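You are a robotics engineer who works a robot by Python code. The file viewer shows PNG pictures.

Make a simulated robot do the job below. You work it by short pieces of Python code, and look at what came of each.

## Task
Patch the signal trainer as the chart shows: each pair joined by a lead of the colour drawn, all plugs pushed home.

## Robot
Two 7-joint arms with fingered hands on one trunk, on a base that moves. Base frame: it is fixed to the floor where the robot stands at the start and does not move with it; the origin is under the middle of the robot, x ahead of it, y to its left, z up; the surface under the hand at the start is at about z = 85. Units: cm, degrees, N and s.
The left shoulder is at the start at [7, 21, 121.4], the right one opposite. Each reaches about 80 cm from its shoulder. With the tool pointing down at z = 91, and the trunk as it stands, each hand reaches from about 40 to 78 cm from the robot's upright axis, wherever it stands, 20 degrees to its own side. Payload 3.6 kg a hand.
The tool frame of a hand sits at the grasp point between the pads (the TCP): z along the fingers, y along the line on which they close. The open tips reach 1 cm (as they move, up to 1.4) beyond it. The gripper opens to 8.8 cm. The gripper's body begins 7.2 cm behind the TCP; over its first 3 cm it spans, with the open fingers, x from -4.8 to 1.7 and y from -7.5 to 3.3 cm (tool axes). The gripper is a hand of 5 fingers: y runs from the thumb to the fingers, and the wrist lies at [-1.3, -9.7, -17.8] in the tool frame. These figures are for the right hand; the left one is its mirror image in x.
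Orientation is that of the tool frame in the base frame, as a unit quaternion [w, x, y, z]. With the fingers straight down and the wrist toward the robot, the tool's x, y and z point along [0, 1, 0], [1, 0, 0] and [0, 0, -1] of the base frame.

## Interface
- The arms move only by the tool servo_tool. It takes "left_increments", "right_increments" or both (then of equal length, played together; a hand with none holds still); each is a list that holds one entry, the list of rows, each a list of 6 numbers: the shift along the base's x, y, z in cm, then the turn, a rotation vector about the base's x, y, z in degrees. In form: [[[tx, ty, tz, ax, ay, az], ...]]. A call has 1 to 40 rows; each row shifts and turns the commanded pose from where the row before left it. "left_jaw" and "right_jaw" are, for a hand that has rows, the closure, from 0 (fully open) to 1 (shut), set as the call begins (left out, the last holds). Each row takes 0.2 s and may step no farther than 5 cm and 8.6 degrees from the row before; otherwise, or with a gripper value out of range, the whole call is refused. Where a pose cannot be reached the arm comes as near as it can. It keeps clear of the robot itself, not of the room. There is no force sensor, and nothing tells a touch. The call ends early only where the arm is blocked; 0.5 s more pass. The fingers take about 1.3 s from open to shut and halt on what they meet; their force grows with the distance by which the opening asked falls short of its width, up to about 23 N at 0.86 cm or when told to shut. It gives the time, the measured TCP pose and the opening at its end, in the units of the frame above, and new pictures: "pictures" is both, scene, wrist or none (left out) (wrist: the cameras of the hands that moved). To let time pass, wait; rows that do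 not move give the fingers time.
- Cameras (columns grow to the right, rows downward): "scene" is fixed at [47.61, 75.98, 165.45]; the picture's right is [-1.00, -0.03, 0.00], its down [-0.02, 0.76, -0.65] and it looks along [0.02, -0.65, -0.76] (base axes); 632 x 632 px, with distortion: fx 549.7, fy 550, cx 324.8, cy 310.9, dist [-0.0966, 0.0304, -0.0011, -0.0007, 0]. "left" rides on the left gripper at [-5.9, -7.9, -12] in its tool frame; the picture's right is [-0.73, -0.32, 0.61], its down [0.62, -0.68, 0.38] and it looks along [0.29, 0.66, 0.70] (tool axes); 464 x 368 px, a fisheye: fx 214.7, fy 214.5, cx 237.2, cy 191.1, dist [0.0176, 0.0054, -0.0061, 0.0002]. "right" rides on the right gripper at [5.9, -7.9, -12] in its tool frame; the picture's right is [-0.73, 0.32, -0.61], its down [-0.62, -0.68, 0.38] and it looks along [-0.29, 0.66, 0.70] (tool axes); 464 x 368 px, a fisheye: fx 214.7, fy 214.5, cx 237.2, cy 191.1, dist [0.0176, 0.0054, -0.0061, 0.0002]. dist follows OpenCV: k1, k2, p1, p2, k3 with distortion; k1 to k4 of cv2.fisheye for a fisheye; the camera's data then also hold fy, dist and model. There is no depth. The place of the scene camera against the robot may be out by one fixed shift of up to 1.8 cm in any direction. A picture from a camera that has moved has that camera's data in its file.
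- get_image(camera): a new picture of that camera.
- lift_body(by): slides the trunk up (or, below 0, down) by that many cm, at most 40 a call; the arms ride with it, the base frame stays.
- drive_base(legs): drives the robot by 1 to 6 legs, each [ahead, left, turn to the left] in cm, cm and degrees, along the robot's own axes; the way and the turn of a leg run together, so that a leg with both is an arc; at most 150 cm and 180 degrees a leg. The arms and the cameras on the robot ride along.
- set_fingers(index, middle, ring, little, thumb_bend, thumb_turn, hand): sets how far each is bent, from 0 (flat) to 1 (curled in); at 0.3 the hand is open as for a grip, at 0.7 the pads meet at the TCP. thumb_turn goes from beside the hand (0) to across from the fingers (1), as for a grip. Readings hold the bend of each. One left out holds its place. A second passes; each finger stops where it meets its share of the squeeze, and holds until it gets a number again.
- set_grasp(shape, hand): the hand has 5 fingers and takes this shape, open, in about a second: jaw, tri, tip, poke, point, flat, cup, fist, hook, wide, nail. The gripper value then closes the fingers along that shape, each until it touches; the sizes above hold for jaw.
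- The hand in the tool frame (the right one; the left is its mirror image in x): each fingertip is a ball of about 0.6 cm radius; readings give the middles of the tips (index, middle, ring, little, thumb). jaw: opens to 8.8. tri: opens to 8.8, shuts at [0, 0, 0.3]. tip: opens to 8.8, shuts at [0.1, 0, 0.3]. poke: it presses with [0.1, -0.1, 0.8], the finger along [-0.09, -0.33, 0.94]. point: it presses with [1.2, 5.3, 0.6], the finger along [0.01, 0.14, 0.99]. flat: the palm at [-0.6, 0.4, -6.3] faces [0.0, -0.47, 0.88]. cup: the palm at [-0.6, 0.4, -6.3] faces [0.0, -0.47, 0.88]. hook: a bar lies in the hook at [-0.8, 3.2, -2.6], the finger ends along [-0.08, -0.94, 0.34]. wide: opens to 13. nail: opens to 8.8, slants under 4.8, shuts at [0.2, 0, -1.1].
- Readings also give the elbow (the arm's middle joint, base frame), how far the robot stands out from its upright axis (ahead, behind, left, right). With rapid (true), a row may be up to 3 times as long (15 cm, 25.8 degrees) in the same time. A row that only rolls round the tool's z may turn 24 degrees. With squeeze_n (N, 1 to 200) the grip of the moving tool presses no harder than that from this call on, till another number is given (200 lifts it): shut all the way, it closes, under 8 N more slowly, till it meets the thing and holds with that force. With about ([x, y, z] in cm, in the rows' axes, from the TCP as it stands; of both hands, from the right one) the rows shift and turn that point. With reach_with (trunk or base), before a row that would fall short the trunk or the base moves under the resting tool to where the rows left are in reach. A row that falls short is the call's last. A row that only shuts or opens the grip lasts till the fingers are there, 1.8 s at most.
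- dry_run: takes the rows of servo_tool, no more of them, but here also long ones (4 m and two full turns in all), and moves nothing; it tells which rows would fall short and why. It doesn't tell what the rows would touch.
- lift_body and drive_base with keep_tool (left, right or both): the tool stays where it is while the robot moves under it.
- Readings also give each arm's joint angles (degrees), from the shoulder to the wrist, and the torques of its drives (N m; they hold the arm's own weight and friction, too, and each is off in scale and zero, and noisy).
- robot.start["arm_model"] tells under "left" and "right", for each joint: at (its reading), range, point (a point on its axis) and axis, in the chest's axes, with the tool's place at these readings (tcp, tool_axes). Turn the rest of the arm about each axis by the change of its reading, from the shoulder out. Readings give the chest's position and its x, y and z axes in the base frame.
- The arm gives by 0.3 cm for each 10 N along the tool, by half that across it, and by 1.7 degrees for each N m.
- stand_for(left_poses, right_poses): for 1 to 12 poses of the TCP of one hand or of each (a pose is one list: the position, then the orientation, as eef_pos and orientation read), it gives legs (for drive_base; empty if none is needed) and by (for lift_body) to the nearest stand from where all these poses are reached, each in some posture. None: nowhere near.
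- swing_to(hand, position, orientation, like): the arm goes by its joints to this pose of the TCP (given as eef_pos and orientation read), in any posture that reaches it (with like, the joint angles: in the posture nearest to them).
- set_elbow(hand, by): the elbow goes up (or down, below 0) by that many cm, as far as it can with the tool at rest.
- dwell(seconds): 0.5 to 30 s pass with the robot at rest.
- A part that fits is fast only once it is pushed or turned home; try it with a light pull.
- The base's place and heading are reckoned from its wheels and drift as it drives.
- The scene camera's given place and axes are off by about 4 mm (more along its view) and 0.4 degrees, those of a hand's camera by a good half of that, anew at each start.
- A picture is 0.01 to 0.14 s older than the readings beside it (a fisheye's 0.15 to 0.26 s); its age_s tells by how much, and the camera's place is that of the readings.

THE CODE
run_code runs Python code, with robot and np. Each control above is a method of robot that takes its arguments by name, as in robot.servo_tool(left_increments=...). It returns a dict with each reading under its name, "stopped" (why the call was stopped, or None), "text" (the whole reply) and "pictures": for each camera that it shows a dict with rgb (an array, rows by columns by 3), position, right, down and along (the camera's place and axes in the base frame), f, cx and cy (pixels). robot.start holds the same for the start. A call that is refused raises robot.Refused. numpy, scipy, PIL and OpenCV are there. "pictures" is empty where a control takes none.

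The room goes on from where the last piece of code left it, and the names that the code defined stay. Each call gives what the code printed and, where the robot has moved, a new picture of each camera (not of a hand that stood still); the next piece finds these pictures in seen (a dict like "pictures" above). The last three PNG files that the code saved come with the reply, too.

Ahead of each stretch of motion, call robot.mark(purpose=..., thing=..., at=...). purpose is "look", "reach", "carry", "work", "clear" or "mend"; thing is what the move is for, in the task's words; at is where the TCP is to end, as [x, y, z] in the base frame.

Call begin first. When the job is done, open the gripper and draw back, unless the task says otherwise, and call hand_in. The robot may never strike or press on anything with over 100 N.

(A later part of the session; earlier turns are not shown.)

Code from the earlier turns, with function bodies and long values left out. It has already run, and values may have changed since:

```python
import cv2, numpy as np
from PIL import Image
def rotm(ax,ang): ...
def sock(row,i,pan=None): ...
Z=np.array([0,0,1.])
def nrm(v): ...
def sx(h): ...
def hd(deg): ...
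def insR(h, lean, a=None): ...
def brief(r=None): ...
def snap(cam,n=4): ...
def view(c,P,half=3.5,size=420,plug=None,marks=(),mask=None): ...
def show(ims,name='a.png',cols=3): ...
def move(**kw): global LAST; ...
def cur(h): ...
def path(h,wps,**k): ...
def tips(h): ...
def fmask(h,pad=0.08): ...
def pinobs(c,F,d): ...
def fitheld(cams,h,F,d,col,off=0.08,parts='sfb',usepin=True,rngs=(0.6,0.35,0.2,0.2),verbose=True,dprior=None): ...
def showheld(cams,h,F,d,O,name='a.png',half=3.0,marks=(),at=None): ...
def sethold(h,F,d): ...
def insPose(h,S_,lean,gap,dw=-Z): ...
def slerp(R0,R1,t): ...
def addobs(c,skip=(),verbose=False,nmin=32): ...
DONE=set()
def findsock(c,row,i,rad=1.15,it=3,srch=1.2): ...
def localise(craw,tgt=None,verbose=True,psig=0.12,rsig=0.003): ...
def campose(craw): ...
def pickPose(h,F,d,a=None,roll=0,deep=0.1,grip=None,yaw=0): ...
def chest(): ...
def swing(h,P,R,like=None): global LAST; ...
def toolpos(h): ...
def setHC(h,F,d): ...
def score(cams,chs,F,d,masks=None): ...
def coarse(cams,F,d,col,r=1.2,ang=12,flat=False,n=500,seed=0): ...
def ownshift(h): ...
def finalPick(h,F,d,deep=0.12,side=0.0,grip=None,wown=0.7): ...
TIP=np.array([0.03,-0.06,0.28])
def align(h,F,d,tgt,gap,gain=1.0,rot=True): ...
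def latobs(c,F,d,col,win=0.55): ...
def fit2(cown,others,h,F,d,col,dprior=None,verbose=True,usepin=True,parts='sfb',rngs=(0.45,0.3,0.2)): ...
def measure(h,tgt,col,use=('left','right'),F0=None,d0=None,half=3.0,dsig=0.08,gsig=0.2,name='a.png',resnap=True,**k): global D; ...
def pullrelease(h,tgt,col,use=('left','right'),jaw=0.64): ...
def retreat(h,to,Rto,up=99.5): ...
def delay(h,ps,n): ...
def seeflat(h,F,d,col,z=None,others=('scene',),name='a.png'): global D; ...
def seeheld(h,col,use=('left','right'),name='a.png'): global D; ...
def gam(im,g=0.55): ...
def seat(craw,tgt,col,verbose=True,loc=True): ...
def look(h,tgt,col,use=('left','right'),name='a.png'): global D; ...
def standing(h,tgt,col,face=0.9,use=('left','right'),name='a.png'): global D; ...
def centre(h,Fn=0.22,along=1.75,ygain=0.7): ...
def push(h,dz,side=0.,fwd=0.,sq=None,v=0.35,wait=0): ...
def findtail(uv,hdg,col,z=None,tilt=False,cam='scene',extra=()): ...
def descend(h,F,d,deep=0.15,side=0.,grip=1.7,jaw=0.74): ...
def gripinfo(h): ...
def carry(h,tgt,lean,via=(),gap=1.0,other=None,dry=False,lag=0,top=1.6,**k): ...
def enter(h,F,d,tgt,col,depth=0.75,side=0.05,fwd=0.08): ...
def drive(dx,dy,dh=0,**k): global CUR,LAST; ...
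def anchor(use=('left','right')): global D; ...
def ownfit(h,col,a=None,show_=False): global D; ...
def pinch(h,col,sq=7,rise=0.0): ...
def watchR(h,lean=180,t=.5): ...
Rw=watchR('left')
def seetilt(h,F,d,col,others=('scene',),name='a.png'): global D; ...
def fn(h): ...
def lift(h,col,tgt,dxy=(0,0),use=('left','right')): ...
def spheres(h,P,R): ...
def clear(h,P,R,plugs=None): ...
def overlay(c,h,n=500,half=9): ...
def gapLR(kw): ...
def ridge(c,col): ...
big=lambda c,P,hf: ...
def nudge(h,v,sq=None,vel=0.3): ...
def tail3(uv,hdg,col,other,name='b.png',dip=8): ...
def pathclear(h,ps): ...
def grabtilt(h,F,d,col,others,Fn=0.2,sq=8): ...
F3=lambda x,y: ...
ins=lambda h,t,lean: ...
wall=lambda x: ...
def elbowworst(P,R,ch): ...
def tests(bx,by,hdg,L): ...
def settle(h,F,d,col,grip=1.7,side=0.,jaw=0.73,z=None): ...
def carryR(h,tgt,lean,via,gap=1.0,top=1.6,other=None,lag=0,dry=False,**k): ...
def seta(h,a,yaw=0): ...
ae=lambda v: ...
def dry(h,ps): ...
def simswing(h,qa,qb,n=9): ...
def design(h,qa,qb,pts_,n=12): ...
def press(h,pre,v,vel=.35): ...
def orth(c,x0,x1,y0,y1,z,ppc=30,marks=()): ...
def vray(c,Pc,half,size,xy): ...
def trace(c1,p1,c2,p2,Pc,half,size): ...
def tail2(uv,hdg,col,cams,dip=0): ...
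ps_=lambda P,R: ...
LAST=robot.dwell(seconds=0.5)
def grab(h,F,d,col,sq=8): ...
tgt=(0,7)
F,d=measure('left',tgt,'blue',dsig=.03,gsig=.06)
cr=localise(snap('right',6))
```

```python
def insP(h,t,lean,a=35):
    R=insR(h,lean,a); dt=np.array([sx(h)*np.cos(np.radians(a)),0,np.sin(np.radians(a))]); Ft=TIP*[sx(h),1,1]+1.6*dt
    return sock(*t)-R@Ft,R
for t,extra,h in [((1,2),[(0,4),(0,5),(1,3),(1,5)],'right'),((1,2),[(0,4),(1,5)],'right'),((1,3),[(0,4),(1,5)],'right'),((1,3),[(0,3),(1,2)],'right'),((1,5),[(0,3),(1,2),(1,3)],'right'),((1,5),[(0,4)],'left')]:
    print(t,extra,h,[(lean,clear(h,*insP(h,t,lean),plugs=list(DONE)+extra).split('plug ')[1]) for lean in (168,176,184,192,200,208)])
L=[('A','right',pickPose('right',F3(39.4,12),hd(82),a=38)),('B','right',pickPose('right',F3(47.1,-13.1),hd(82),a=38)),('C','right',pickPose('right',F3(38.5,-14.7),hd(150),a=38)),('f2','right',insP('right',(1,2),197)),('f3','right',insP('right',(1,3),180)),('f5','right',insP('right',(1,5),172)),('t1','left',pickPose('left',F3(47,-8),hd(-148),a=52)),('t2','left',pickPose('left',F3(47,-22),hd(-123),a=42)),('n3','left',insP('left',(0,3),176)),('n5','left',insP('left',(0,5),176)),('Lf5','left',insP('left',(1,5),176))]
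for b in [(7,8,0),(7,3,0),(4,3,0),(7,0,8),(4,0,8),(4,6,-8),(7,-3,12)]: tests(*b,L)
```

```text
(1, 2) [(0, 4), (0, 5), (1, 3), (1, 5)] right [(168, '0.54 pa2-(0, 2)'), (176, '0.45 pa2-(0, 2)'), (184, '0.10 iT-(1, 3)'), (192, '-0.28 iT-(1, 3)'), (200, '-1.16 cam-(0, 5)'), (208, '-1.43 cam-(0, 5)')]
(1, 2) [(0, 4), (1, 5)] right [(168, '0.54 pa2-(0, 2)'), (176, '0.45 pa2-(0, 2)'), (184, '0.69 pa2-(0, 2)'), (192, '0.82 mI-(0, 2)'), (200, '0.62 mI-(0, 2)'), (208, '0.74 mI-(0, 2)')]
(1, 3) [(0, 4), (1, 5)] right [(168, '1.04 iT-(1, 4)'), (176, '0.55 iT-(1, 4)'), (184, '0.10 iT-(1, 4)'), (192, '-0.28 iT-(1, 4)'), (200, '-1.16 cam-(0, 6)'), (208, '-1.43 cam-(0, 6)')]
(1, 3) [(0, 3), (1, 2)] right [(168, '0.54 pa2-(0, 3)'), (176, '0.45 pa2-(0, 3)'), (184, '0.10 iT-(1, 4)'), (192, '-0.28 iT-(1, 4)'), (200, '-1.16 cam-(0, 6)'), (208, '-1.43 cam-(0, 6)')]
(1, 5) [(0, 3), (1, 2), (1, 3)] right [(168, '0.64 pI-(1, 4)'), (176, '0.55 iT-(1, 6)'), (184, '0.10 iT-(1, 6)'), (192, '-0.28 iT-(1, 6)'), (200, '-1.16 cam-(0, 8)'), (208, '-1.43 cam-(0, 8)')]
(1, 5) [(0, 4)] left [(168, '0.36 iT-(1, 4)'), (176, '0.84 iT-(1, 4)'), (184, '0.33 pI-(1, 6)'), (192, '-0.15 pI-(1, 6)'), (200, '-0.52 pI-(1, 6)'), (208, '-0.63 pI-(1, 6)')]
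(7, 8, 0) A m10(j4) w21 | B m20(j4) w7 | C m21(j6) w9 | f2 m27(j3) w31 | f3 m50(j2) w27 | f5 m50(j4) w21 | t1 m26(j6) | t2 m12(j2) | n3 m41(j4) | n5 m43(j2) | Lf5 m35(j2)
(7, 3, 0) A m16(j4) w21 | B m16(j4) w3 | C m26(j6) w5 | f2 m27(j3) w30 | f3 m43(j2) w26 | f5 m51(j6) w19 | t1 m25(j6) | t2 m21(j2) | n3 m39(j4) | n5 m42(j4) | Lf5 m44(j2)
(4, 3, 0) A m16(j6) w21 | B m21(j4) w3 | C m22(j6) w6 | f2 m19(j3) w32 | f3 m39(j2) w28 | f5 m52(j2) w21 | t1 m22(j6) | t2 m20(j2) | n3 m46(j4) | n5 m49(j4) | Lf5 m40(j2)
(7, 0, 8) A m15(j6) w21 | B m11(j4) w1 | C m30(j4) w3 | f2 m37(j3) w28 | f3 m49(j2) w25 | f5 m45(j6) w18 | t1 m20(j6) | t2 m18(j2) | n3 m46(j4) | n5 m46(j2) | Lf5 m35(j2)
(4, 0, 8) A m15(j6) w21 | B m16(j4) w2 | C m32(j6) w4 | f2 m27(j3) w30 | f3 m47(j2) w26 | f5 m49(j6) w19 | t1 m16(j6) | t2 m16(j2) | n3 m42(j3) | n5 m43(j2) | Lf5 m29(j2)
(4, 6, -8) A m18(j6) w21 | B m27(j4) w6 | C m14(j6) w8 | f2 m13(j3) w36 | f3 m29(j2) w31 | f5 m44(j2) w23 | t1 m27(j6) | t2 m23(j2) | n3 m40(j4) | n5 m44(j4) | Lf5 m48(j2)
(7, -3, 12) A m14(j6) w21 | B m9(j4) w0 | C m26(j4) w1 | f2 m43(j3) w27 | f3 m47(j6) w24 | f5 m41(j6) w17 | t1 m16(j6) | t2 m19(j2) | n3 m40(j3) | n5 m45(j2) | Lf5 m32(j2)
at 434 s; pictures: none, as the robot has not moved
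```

```python
p,R=cur('left'); RwL=rotm(Z,np.radians(-29))@Rw
psL=path('left',[(p+[-2.6,.2,1.8],R),(np.array([56,-11,96.5]),slerp(R,RwL,.3))],v=2.6)
pathclear('left',psL); r=dry('left',psL); print(r)
if r=='OK':
    robot.mark(purpose="clear",thing="blue plug in GRIP",at=[56,-11,96.5]); move(left=psL)
    robot.mark(purpose="reach",thing="plug of a yellow lead",at=[47,-15,86])
    drive(-7.75,1.75,29.3,keep_tool='right'); print([l for l in LAST['text'].split('\n') if 'short' in l])
```

```text
[60.9 -9.8 92.1] panel 1.11 tT | table 6.92 iT tips 6.43 6.08 | plug 0.68 tI-(0, 7)
[59.2 -9.8 93.4] panel 2.34 tT | table 8.15 iT tips 7.67 7.31 | plug 1.93 tI-(0, 7)
[ 57.6 -10.1  94.8] panel 3.64 tT | table 9.00 tI tips 9.15 8.61 | plug 3.51 tT-(0, 7)
[ 56.5 -10.6  95.9] panel 4.78 tT | table 9.00 tI tips 10.33 9.66 | plug 4.65 tT-(0, 7)
[ 56.  -11.   96.5] panel 5.42 tT | table 9.00 tI tips 10.94 10.20 | plug 5.20 tI-(0, 8)
OK
left n 5 at [ 56.05 -11.12  96.47] err [ 0.05 -0.12 -0.03] [ 0.16 -0.19 -0.02] open 2.74 elbow [58.08, 25.63, 117.31] stopped None
t 440.8 stopped None base [5.39, 4.59, -0.7] chest z 121.62
left [49.33, 14.52, 96.5] open 2.74 q [82.3, 52.2, -114.3, 141.5, -1.7, -65.6, 47.8] elbow [33.36, 48.12, 117.91]
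right [62.8, -36.64, 98.03] open 3.09 q [57.0, 73.1, -64.8, 78.2, 129.4, -40.5, -65.6] elbow [22.8, -44.68, 116.58]
[]
at 441 s; pictures: scene, right, left
```

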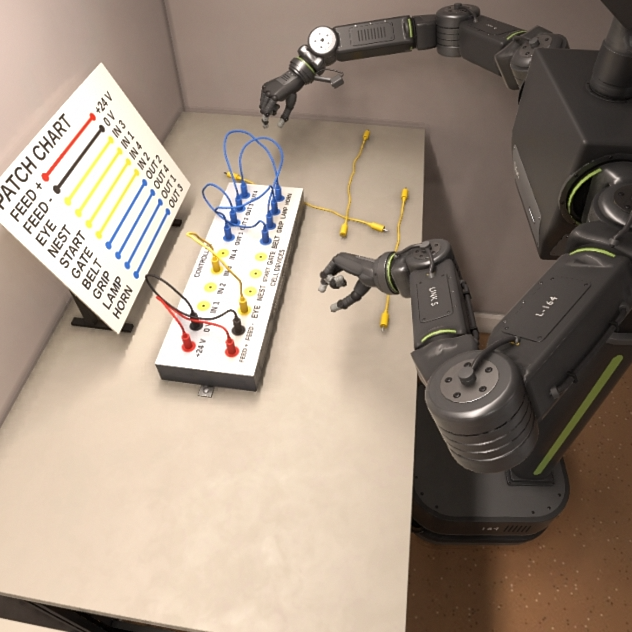

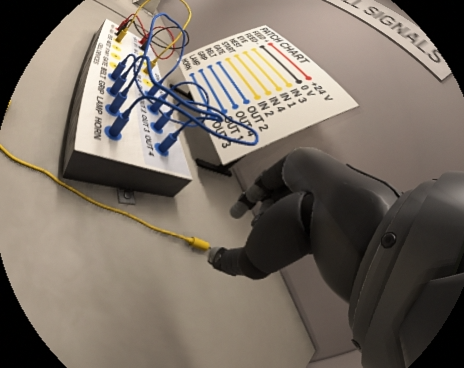

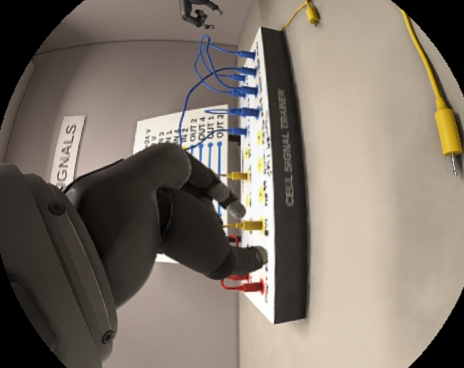

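```python
LAST=robot.dwell(seconds=0.5); anchor()
FB,dB,i1=findtail((343.5,229),82,'yellow'); FCn,dCn,i2=findtail((378,228),153,'yellow'); FA,dA,i3=findtail((385,319),82,'yellow')
cs=localise(snap('scene',3)); cl=localise(snap('left',6))
show([i1,i2,i3,gam(view(cs,np.array([46,-18.5,85.5]),3.5,400),1.2),gam(view(cl,np.array([46,-18.5,85.5]),5,400),1.2)],cols=5)
Image.fromarray(orth(cs,28,80,-58,36,85.4,ppc=12)).save('b.png')
```

```text
epoch [0.45 0.44] 0.45 [5, 1] [[-0.03, -0.01, 0.04], [-0.0, -0.05, -0.04]]
F [ 47.13 -13.    85.72] d [0.141, 0.99, 0.0] hdg 81.9 {} n [38] med px [0.18] sd [0.04 0.07 0.  ] [1.53 0.17]
F [ 38.47 -15.    85.72] d [-0.895, 0.445, 0.0] hdg 153.6 {} n [38] med px [0.16] sd [0.04 0.06 0.  ] [2.49 0.17]
F [39.44 12.01 85.72] d [0.157, 0.988, 0.0] hdg 81.0 {} n [37] med px [0.15] sd [0.03 0.04 0.  ] [1.09 0.17]
scene 6 sockets; own [ 0.05 -0.03  0.03] [-0.02 -0.03  0.01] rms 0.05 target []
left 5 sockets; own [-0.01  0.02 -0.03] [0.   0.09 0.03] rms 0.08 target []
at 441 s; pictures: scene, a.png, b.png
```

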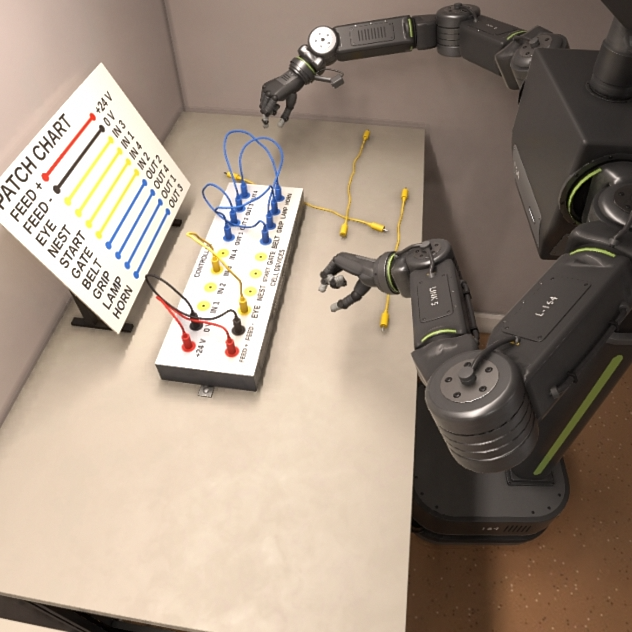

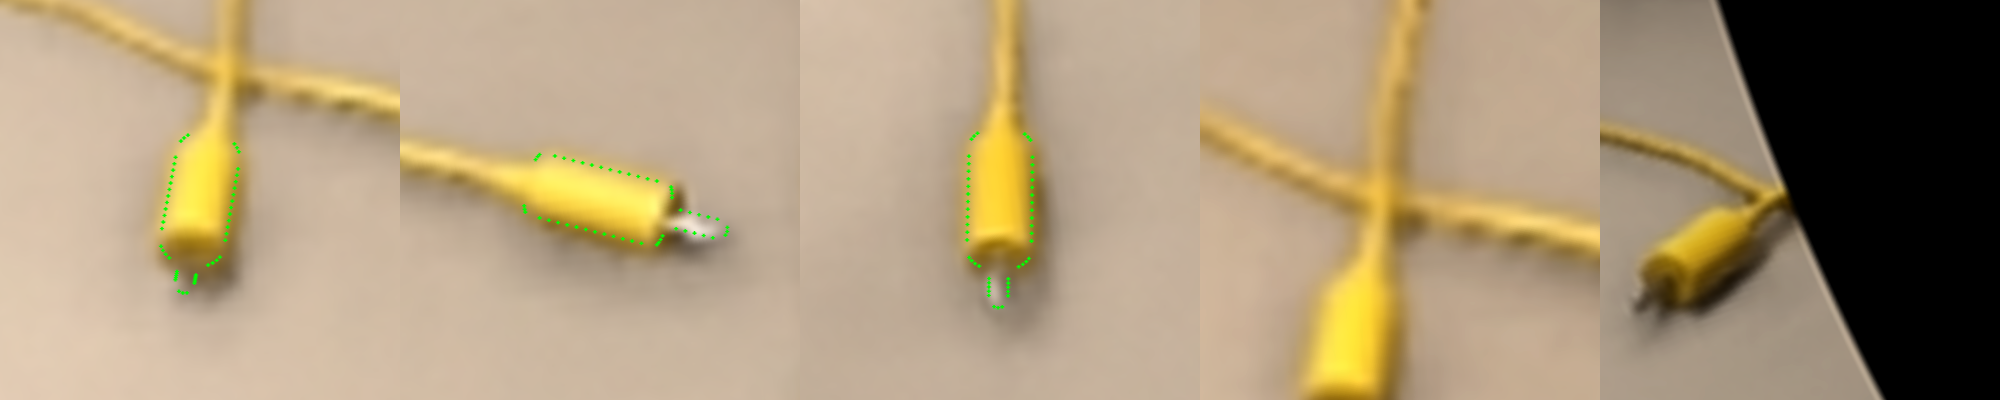

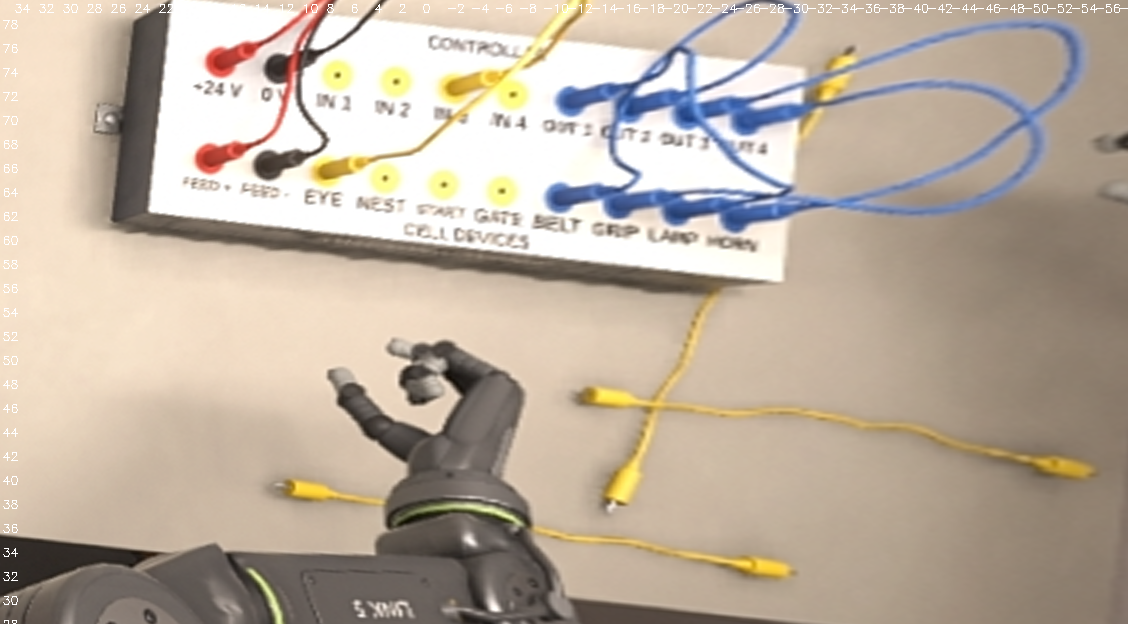

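```python
Pk,Rk=pickPose('right',FB,dB,a=34)
p,R=cur('right'); psR=path('right',[(np.array([52,-29,97.]),slerp(R,Rk,.55)),(Pk+[0,-1.5,5.5],Rk),(Pk+[0,0,1.4],Rk)],v=3.6)
p,R=cur('left'); psL=path('left',[(np.array([52,34,101.]),slerp(R,Rw,.6)),(np.array([53,52,101.]),Rw)],v=4.0)
kw=dict(left=psL,right=psR); print(len(psL),len(psR),gapLR(kw))
if move(dry=True,**kw):
    robot.mark(purpose="reach",thing="plug of a yellow lead",at=Pk.tolist())
    move(**kw,right_jaw=.68); brief()
    F,d=seetilt('right',FB+[0,0,.02],nrm(dB-.03*Z),'yellow',('scene',))
```

```text
11 12 47.3
dry: 12 rows; every row is in reach
left n 12 at [ 53.04  52.04 100.83] err [ 0.04  0.04 -0.17] [0.05 0.14 0.12] open 2.74 elbow [14.1, 56.33, 120.24] stopped None
right n 12 at [ 46.91 -14.57  87.24] err [-0.    0.35  0.01] [0.12 0.12 0.37] open 2.92 elbow [19.3, -45.56, 113.87] stopped None
t 444.8 stopped None base [5.39, 4.59, -0.7] chest z 121.5
left [52.99, 51.71, 100.83] open 2.74 q [109.6, 93.9, -120.8, 87.1, 144.0, -47.7, -79.3] elbow [14.1, 56.33, 120.24]
right [46.33, -14.85, 87.24] open 2.92 q [39.7, 75.6, -80.2, 127.8, 9.5, -31.2, 109.4] elbow [19.3, -45.56, 113.87]
  F [ 47.13 -12.65  85.97] d [0.121, 0.992, 0.027] hdg 83.1 dip 1.6 pin z 86.01 offs [[0.02, 0.01, -0.01], [-0.02, -0.01, 0.01]]
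  ownshift [-0.03  0.15  0.07] yaw off -0.8 a 32.5
at 445 s; pictures: scene, right, left, a.png
```

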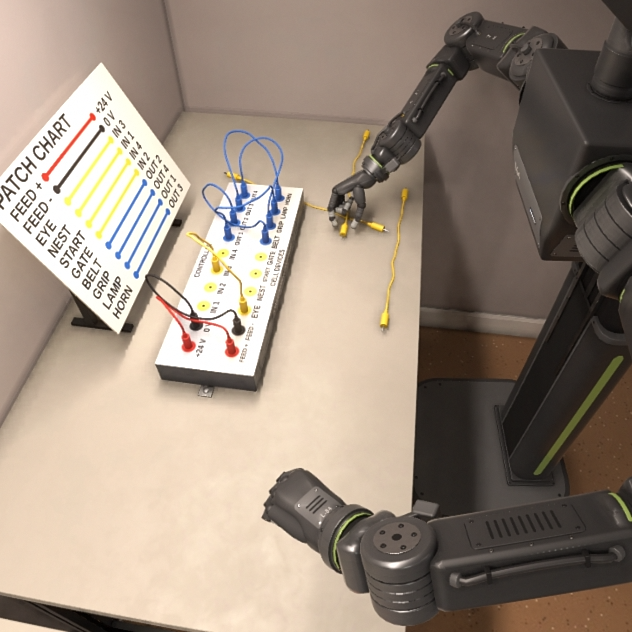

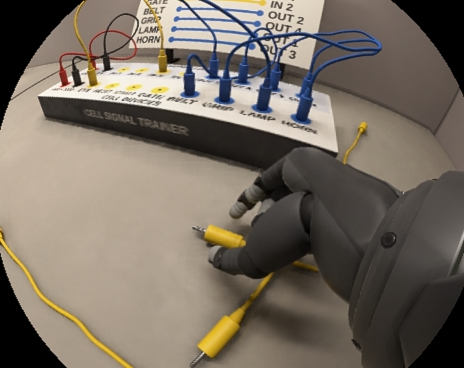

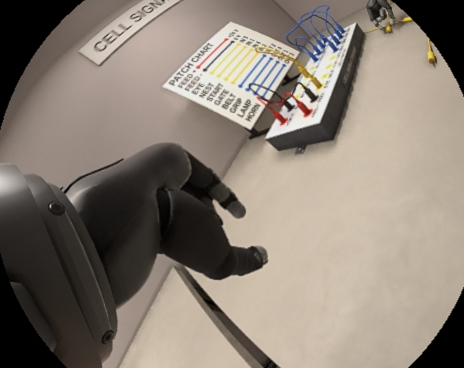

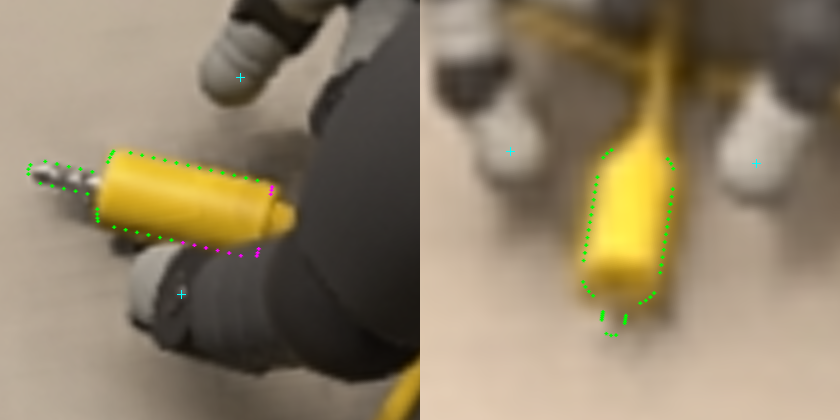

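```python
F,d=seeflat('right',FB,dB,'yellow',others=('scene',))
F,d=grab('right',F,d,'yellow'); tgt=(1,5)
if LAST['right_opening']<1.5 and 0.05<fn('right')<0.45:
    F,d=lift('right','yellow',tgt,(0,1.5),use=('right','scene')); seta('right',34); F,d=ownfit('right','yellow',a=34,show_=True)
```

```text
F [ 47.31 -12.63  85.72] d [0.145, 0.989, -0.0] hdg 81.6 {} n [26] med px [0.12] sd [0.02 0.02 0.  ] [0.76 0.17]
  ownshift [-0.03  0.14  0.08] yaw off 0.6
  settle 0 to go [ 0.25 -0.09 -1.3 ] rem 1.30
right n 4 at [ 47.32 -14.81  86.09] err [0.15 0.2  0.15] [0.21 0.06 0.26] open 2.18 elbow [19.2, -45.01, 113.36] stopped None
  settle 1 to go [-0.11  0.02 -0.13] rem 0.13
right n 1 at [ 47.19 -14.87  85.93] err [0.14 0.12 0.21] [ 0.12 -0.21  0.34] open 2.63 elbow [19.01, -45.05, 113.37] stopped None
  settle 2 to go [ 0.03  0.03 -0.03] rem 0.03
  grip: tips [[0.04, 1.81, 0.27], [0.02, -1.87, 0.16]] along 1.79 F.n 0.33 a 34.0 yaw 0.8 opening 2.63
[85.74 85.8 ]
right n 1 at [ 46.96 -14.72  85.93] err [-0.1   0.26  0.21] [0.14 0.1  0.44] open 1.64 elbow [19.27, -45.35, 113.11] stopped None
  grip: tips [[0.1, 0.87, 0.2], [0.24, -1.18, 0.18]] along 1.66 F.n 0.09 a 34.1 yaw -0.0 opening 1.64
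at 448 s; pictures: scene, right, a.png
```

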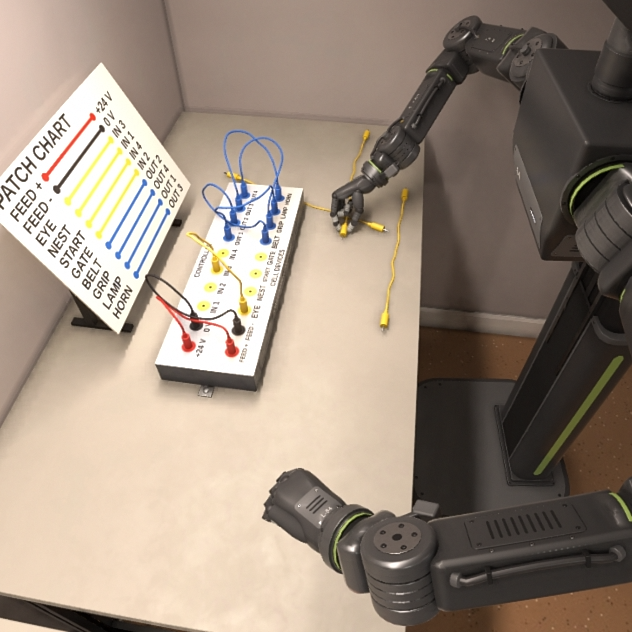

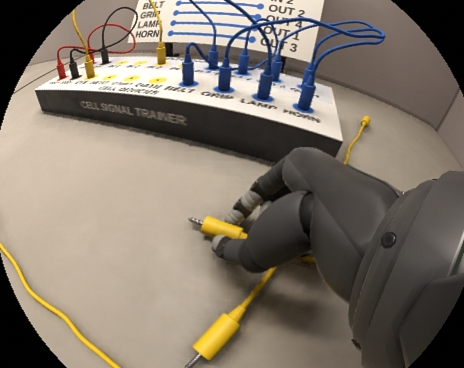

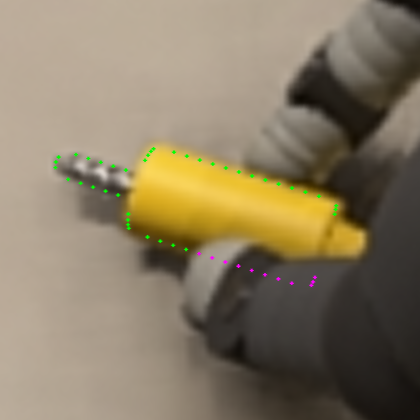

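```python
F,d=lift('right','yellow',tgt,(0,1.5),use=('right','scene'))
```

```text
right n 7 at [ 47.02 -13.29  90.18] err [-0.04  0.19 -0.04] [0.04 0.1  0.19] open 0.94 elbow [19.53, -45.59, 114.37] stopped None
  F [ 47.01 -11.41  89.7 ] cam-tool [ 1.39 -0.09  1.4 ] [0.769, -0.003, 0.639]
  grip: tips [[0.02, 0.97, 0.34], [0.05, -1.21, 0.28]] along 1.74 F.n 0.19 a 39.7 yaw -0.2 opening 0.94
at 450 s; pictures: scene, right, a.png
```

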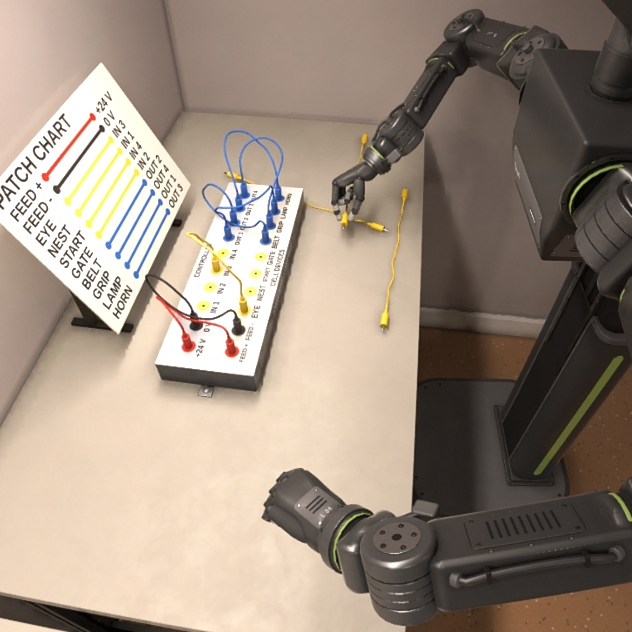

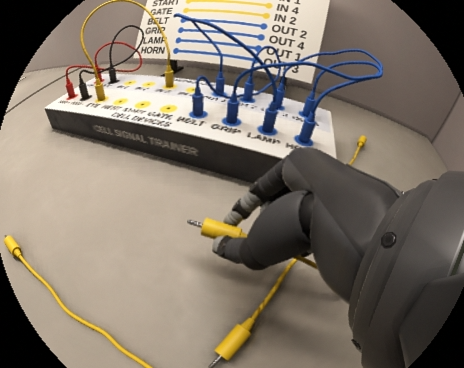

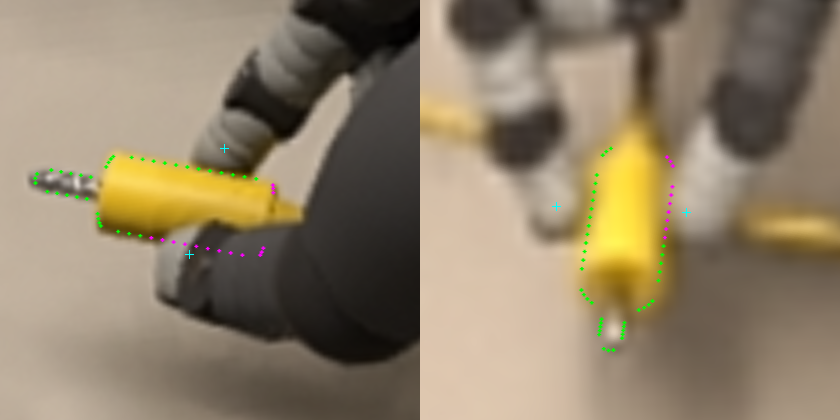

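```python
CS=[localise(snap(k,6),verbose=False) for k in('scene','right','left')]; Pc=np.array([67,0,99.])
show([gam(view(c,Pc,17,620),.85) for c in CS],'b.png')
```

```text
at 450 s; pictures: b.png
```

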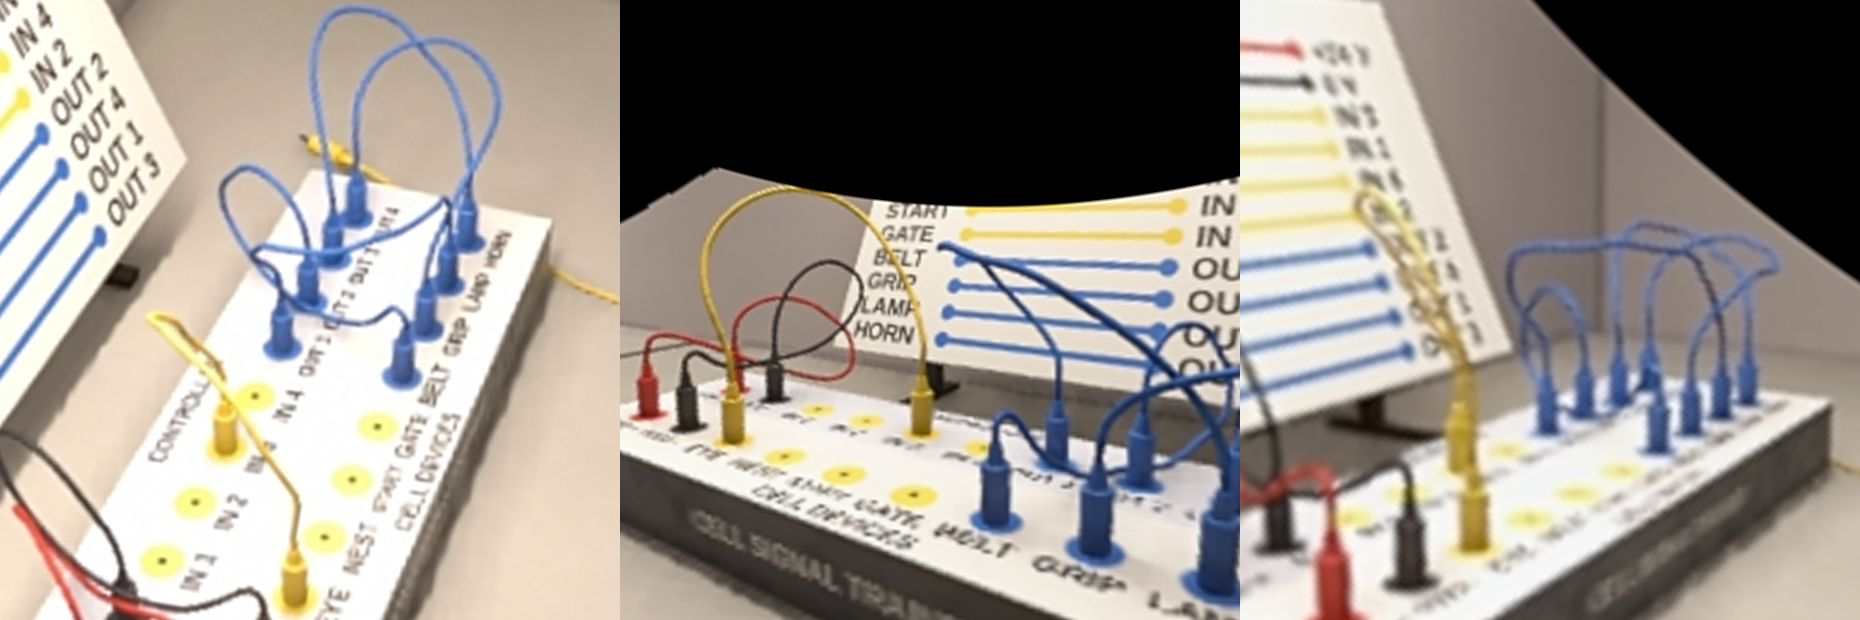

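```python
SB=trace(CS[0],[(278,285),(256,255),(275,247),(320,251),(370,246),(410,228),(440,203)],CS[1],[(438,395),(435,345),(400,295),(360,262),(320,246),(380,262),(440,292),(500,335),(560,385),(595,430)],Pc,17,620)
for o in SB: print('S',o)
XB=trace(CS[0],[(297,505),(275,470),(240,415),(200,365),(160,322),(150,317),(175,330),(205,355)],CS[1],[(112,385),(95,320),(85,270),(100,222),(140,194),(180,188),(230,205),(275,255),(298,310),(304,360)],Pc,17,620)
for o in XB: print('X',o)
```

```text
S [[70.5, -6.3, 95.1]]
S [[71.2, -4.5, 98.6], [70.1, -0.5, 101.9], [70.1, -0.2, 102.1]]
S [[70.0, -4.2, 99.6], [69.4, -1.7, 101.6], [69.3, -1.2, 102.0]]
S [[67.9, -6.2, 98.2], [66.7, -1.0, 102.4], [66.7, -0.9, 102.5]]
S [[65.2, -7.3, 98.2], [64.1, -1.9, 102.5]]
S [[62.8, -6.5, 100.5], [62.4, -4.6, 102.1], [62.4, -4.2, 102.4]]
S [[61.6, -9.7, 100.2], [62.0, -12.3, 98.2]]
X [[64.4, 13.5, 98.0]]
X [[65.2, 14.7, 101.4]]
X [[67.0, 14.3, 104.3]]
X [[69.3, 13.0, 105.8], [72.4, 3.4, 96.8]]
X [[72.2, 9.9, 105.3], [73.3, 6.9, 102.7]]
X [[72.9, 9.3, 105.0], [73.1, 9.0, 104.7]]
X [[71.2, 10.8, 105.8], [73.0, 5.3, 100.8]]
X [[69.2, 12.3, 105.8], [72.1, 3.3, 97.5]]
at 450 s; pictures: none, as the robot has not moved
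```

```python
p,R0=cur('right'); R1=rotm(Z,np.radians(10))@R0
ps=path('right',[(np.array([48,0,93.]),R0),(np.array([48.5,27,94.]),R1)],v=3.6)
r=dry('right',ps); print(len(ps),r,gapLR(dict(left=[cur('left')],right=ps)))
if r=='OK':
    robot.mark(purpose="carry",thing="yellow plug to IN4",at=(sock(*tgt)+[0,0,4]).tolist()); move(right=ps); brief()
    F,d=seeheld('right','yellow',('right','left','scene'))
```

```text
13 OK 22.9
right n 13 at [48.5  27.41 93.87] err [-0.    0.41 -0.13] [0.21 0.22 0.06] open 0.98 elbow [37.62, -13.58, 104.16] stopped None
t 452.7 stopped None base [5.39, 4.59, -0.7] chest z 121.55
left [53.01, 51.75, 100.81] open 2.74 q [109.7, 94.1, -120.5, 87.6, 143.4, -47.5, -78.8] elbow [13.87, 56.16, 120.18]
right [48.25, 27.12, 93.87] open 0.98 q [54.5, -0.7, -82.7, 98.1, 15.7, -72.2, 105.2] elbow [37.62, -13.58, 104.16]
  F [48.33 29.42 93.5 ] cam-tool [ 1.5  -0.06  1.39] [0.839, 0.018, 0.544]
  grip: tips [[0.14, 0.84, 0.34], [0.12, -1.25, 0.3]] along 1.73 F.n 0.35 a 33.0 yaw 1.0 opening 0.98
at 453 s; pictures: scene, right, a.png
```

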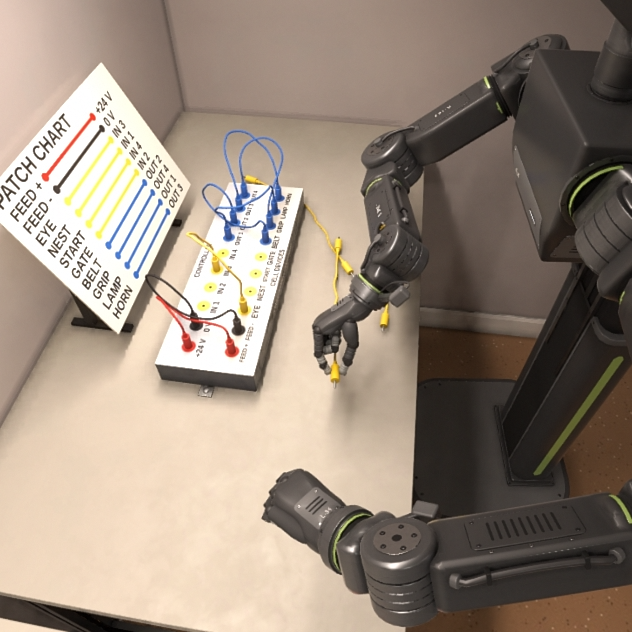

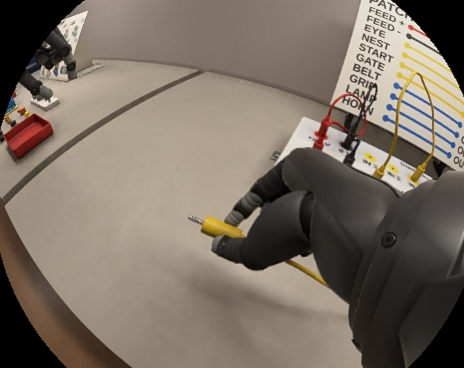

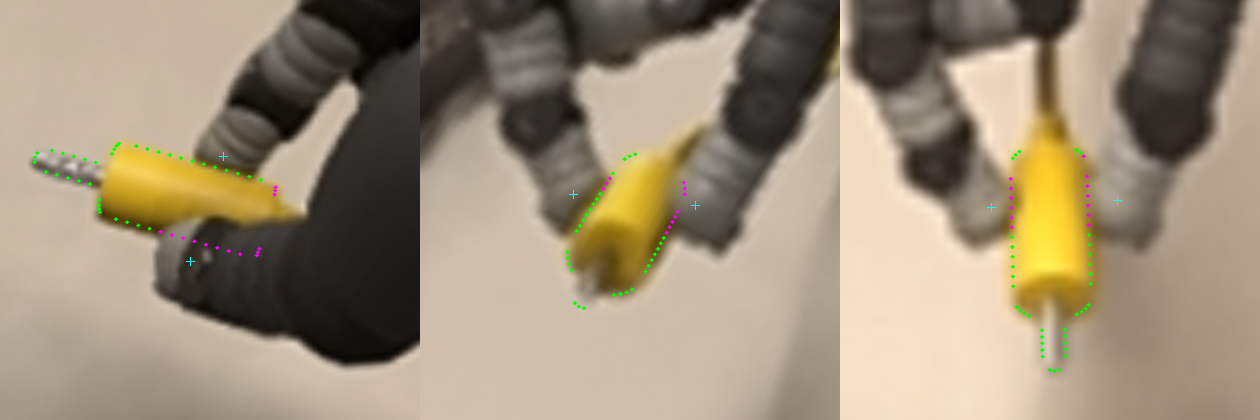

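```python
cs=localise(snap('scene',3)); cl=localise(snap('left',8))
show([gam(view(c,np.array([48,-8,85.5]),9,620),1.1) for c in (cs,cl)],'b.png')
Image.fromarray(orth(cs,38,74,-38,8,85.5,ppc=20)).save('a.png')
```

```text
scene 6 sockets; own [ 0.06 -0.03  0.04] [-0.02 -0.04  0.01] rms 0.04 target []
left 3 sockets; own [-0.02  0.06 -0.  ] [0.01 0.05 0.11] rms 0.09 target []
at 453 s; pictures: b.png, a.png
```

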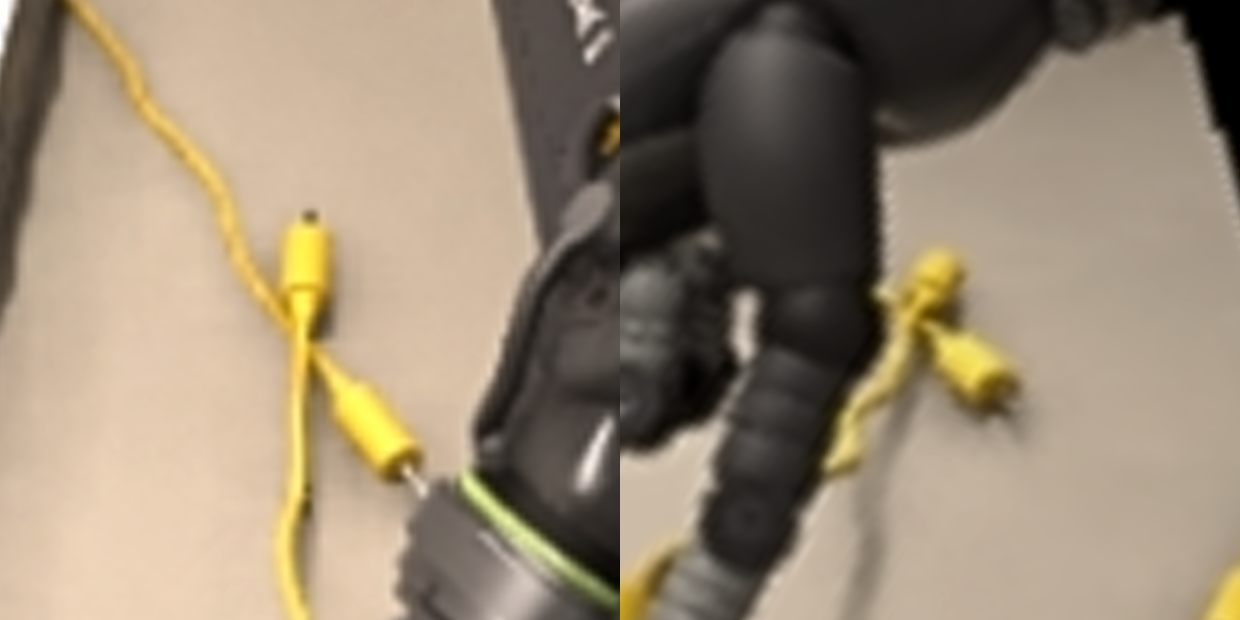

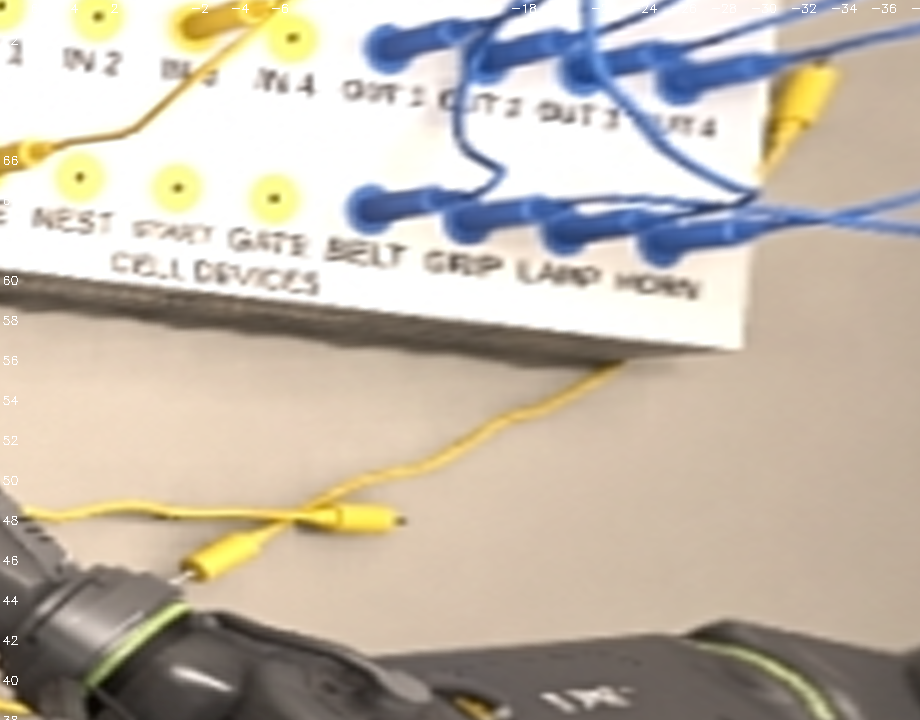

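```python
p,R0=cur('right'); Ph,Rh=insPose('right',sock(*tgt),174,1.0); print(clear('right',Ph-[0,0,2.4],Rh))
ps=path('right',[(np.array([51.5,15,97.]),slerp(R0,Rh,.5)),(np.array([56.5,2,96.3]),slerp(R0,Rh,.97)),(np.array([63.5,-.8,95.2]),Rh),(Ph+[-1.8,.2,.3],Rh),(Ph,Rh)],v=2.7,w=6.5)
psL=path('left',[(np.array([57,25,99.]),Rw)],v=2.8); kw=dict(right=ps,left=delay('left',psL,len(ps)-len(psL)))
pathclear('right',ps[::3]+ps[-3:]); print(gapLR(kw))
if move(dry=True,**kw):
    move(**kw); brief()
    F,d=measure('right',tgt,'yellow')
```

```text
panel 1.21 tI | table 6.55 pI tips 6.18 6.24 | plug 0.86 iT-(1, 6)
[48.6 26.5 94.2] panel 10.74 pI | table 9.00 tI tips 8.34 8.23 | plug 13.35 mL-(0, 1)
[49.3 22.9 95.6] panel 10.90 tI | table 9.00 tI tips 9.98 9.32 | plug 13.04 pI-(0, 0)
[50.4 18.9 96.6] panel 10.52 tI | table 9.00 tI tips 11.16 10.13 | plug 12.59 tI-(0, 1)
[51.5 14.9 97. ] panel 9.78 tI | table 9.00 tI tips 11.59 10.45 | plug 11.53 tI-(0, 2)
[52.8 10.2 96.9] panel 8.73 tI | table 9.00 tI tips 11.44 10.45 | plug 10.21 tI-(0, 2)
[54.3  5.5 96.6] panel 7.29 tT | table 9.00 tI tips 11.02 10.43 | plug 10.25 tI-(0, 2)
[57.   1.5 96.2] panel 5.54 tT | table 9.00 tI tips 10.36 10.32 | plug 6.77 tT-(0, 6)
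[64.8 -1.  95.1] panel 4.22 tI | table 9.00 tI tips 9.19 9.25 | plug 1.37 iT-(0, 6)
[70.4 -1.7 94.5] panel 3.61 tI | table 8.95 pI tips 8.58 8.64 | plug 1.42 tI-(1, 4)
[67.4 -1.3 94.9] panel 4.03 tI | table 9.00 tI tips 9.00 9.06 | plug 2.03 mT-(0, 6)
[69.4 -1.6 94.7] panel 3.79 tI | table 9.00 tI tips 8.76 8.82 | plug 1.71 tI-(1, 4)
[70.4 -1.7 94.5] panel 3.61 tI | table 8.95 pI tips 8.58 8.64 | plug 1.42 tI-(1, 4)
21.6
dry: 25 rows; every row is in reach
left n 25 at [57.06 25.16 99.04] err [0.06 0.16 0.04] [0.1  0.04 0.13] open 2.74 elbow [25.12, 53.69, 122.2] stopped None
right n 25 at [70.41 -1.27 94.45] err [ 0.05  0.41 -0.02] [-0.13  0.13 -0.29] open 0.94 elbow [39.55, -30.78, 119.84] stopped None
t 459.6 stopped None base [5.4, 4.59, -0.7] chest z 121.7
left [56.79, 24.8, 99.04] open 2.74 q [97.9, 71.9, -116.6, 119.0, 59.9, -17.0, 20.3] elbow [25.12, 53.69, 122.2]
right [69.93, -1.74, 94.45] open 0.94 q [89.6, 31.3, -119.4, 92.1, -3.4, -22.4, 34.4] elbow [39.55, -30.78, 119.84]
  own n 22 med 0.11 sd [0.02 0.01 0.02] [0.81 1.41]
    right p0.3:+0.07 p0.5:+0.04 p0.6:-0.21 p0.8:-0.30 p1.1:-0.26 p1.2:-0.24
    left b-0.9:-0.02 b-0.7:+0.04 b-0.5:-0.01 b-0.3:+0.05 b-0.1:+0.02 p0.4:-0.02 p0.6:-0.03 p0.7:-0.02 p0.9:-0.01 p1.0:+0.00 p1.2:+0.02
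  cam-tool [ 1.59 -0.08  1.19] [0.92, -0.018, 0.392] | TIP-SOCKET [-0.48  0.45  0.99] face 2.37 tilt [-10.14  -0.92]
  grip: tips [[0.14, 0.84, 0.34], [0.12, -1.15, 0.23]] along 1.69 F.n 0.47 a 23.1 yaw -1.1 opening 0.94
at 460 s; pictures: scene, right, left, a.png
```

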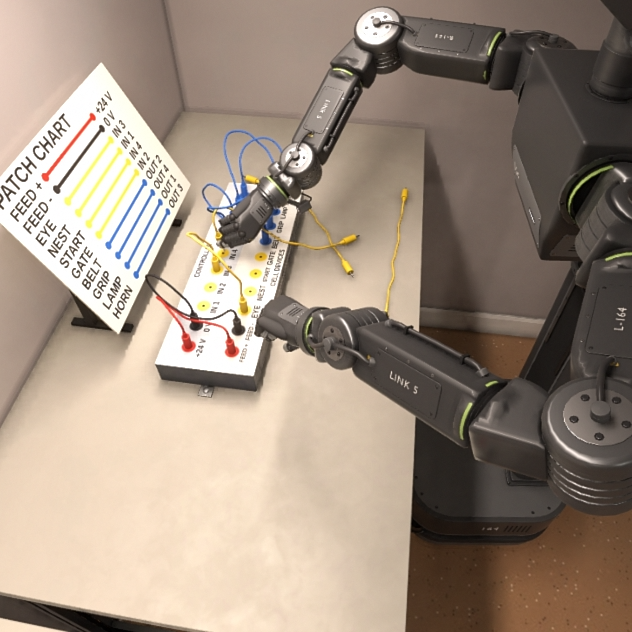

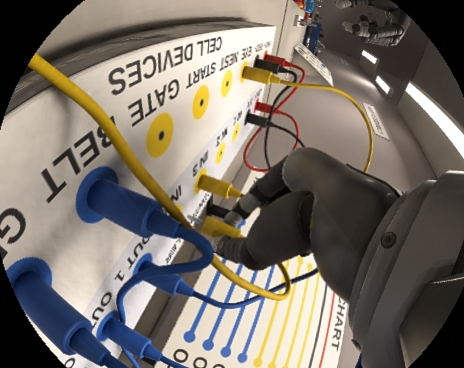

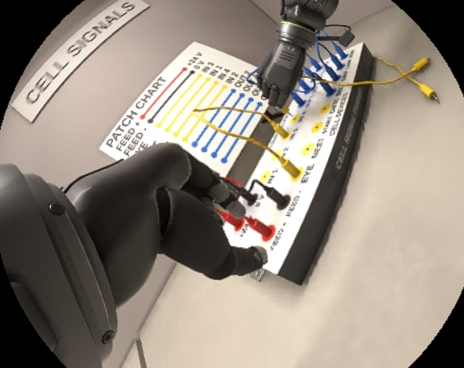

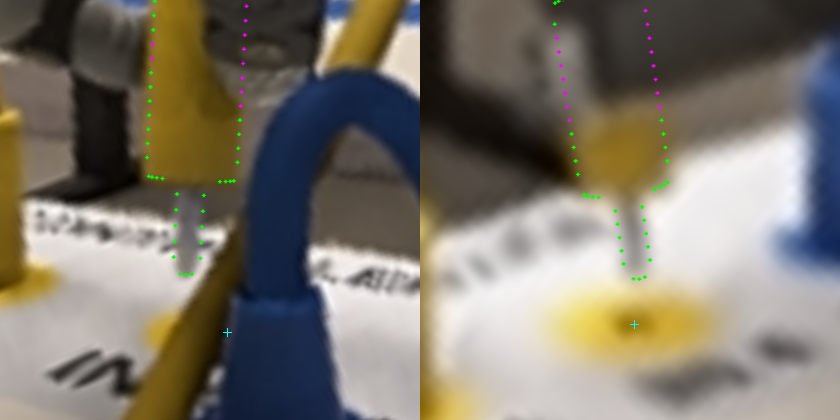

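```python
import inspect
S=snap('scene');Lc=snap('left');Rc=snap('right')
Image.fromarray(np.clip(S['rgb'],0,255).astype(np.uint8)).resize((1264,1264),Image.LANCZOS).save('a.png')
Image.fromarray(np.clip(Lc['rgb'],0,255).astype(np.uint8)).resize((1160,920),Image.LANCZOS).save('b.png')
Image.fromarray(np.clip(Rc['rgb'],0,255).astype(np.uint8)).resize((1160,920),Image.LANCZOS).save('c.png')
print(cur('right'),cur('left'),F,d,tgt,DONE)
```

```text
(array([70.36, -1.68, 94.47]), array([[-0.55,  0.09,  0.83],
       [ 0.04,  1.  , -0.09],
       [-0.84, -0.02, -0.55]])) (array([57., 25., 99.]), array([[ 0.68,  0.67,  0.3 ],
       [ 0.72, -0.67, -0.17],
       [ 0.08,  0.33, -0.94]])) [70.51 -1.37 92.44] [-0.18 -0.02 -0.98] (1, 5) {(0, 1), (0, 7), (0, 0), (1, 1), (1, 8), (0, 9), (1, 4), (0, 6), (0, 2), (1, 7), (1, 0), (1, 6), (0, 8), (1, 9)}
at 460 s; pictures: a.png, b.png, c.png
```

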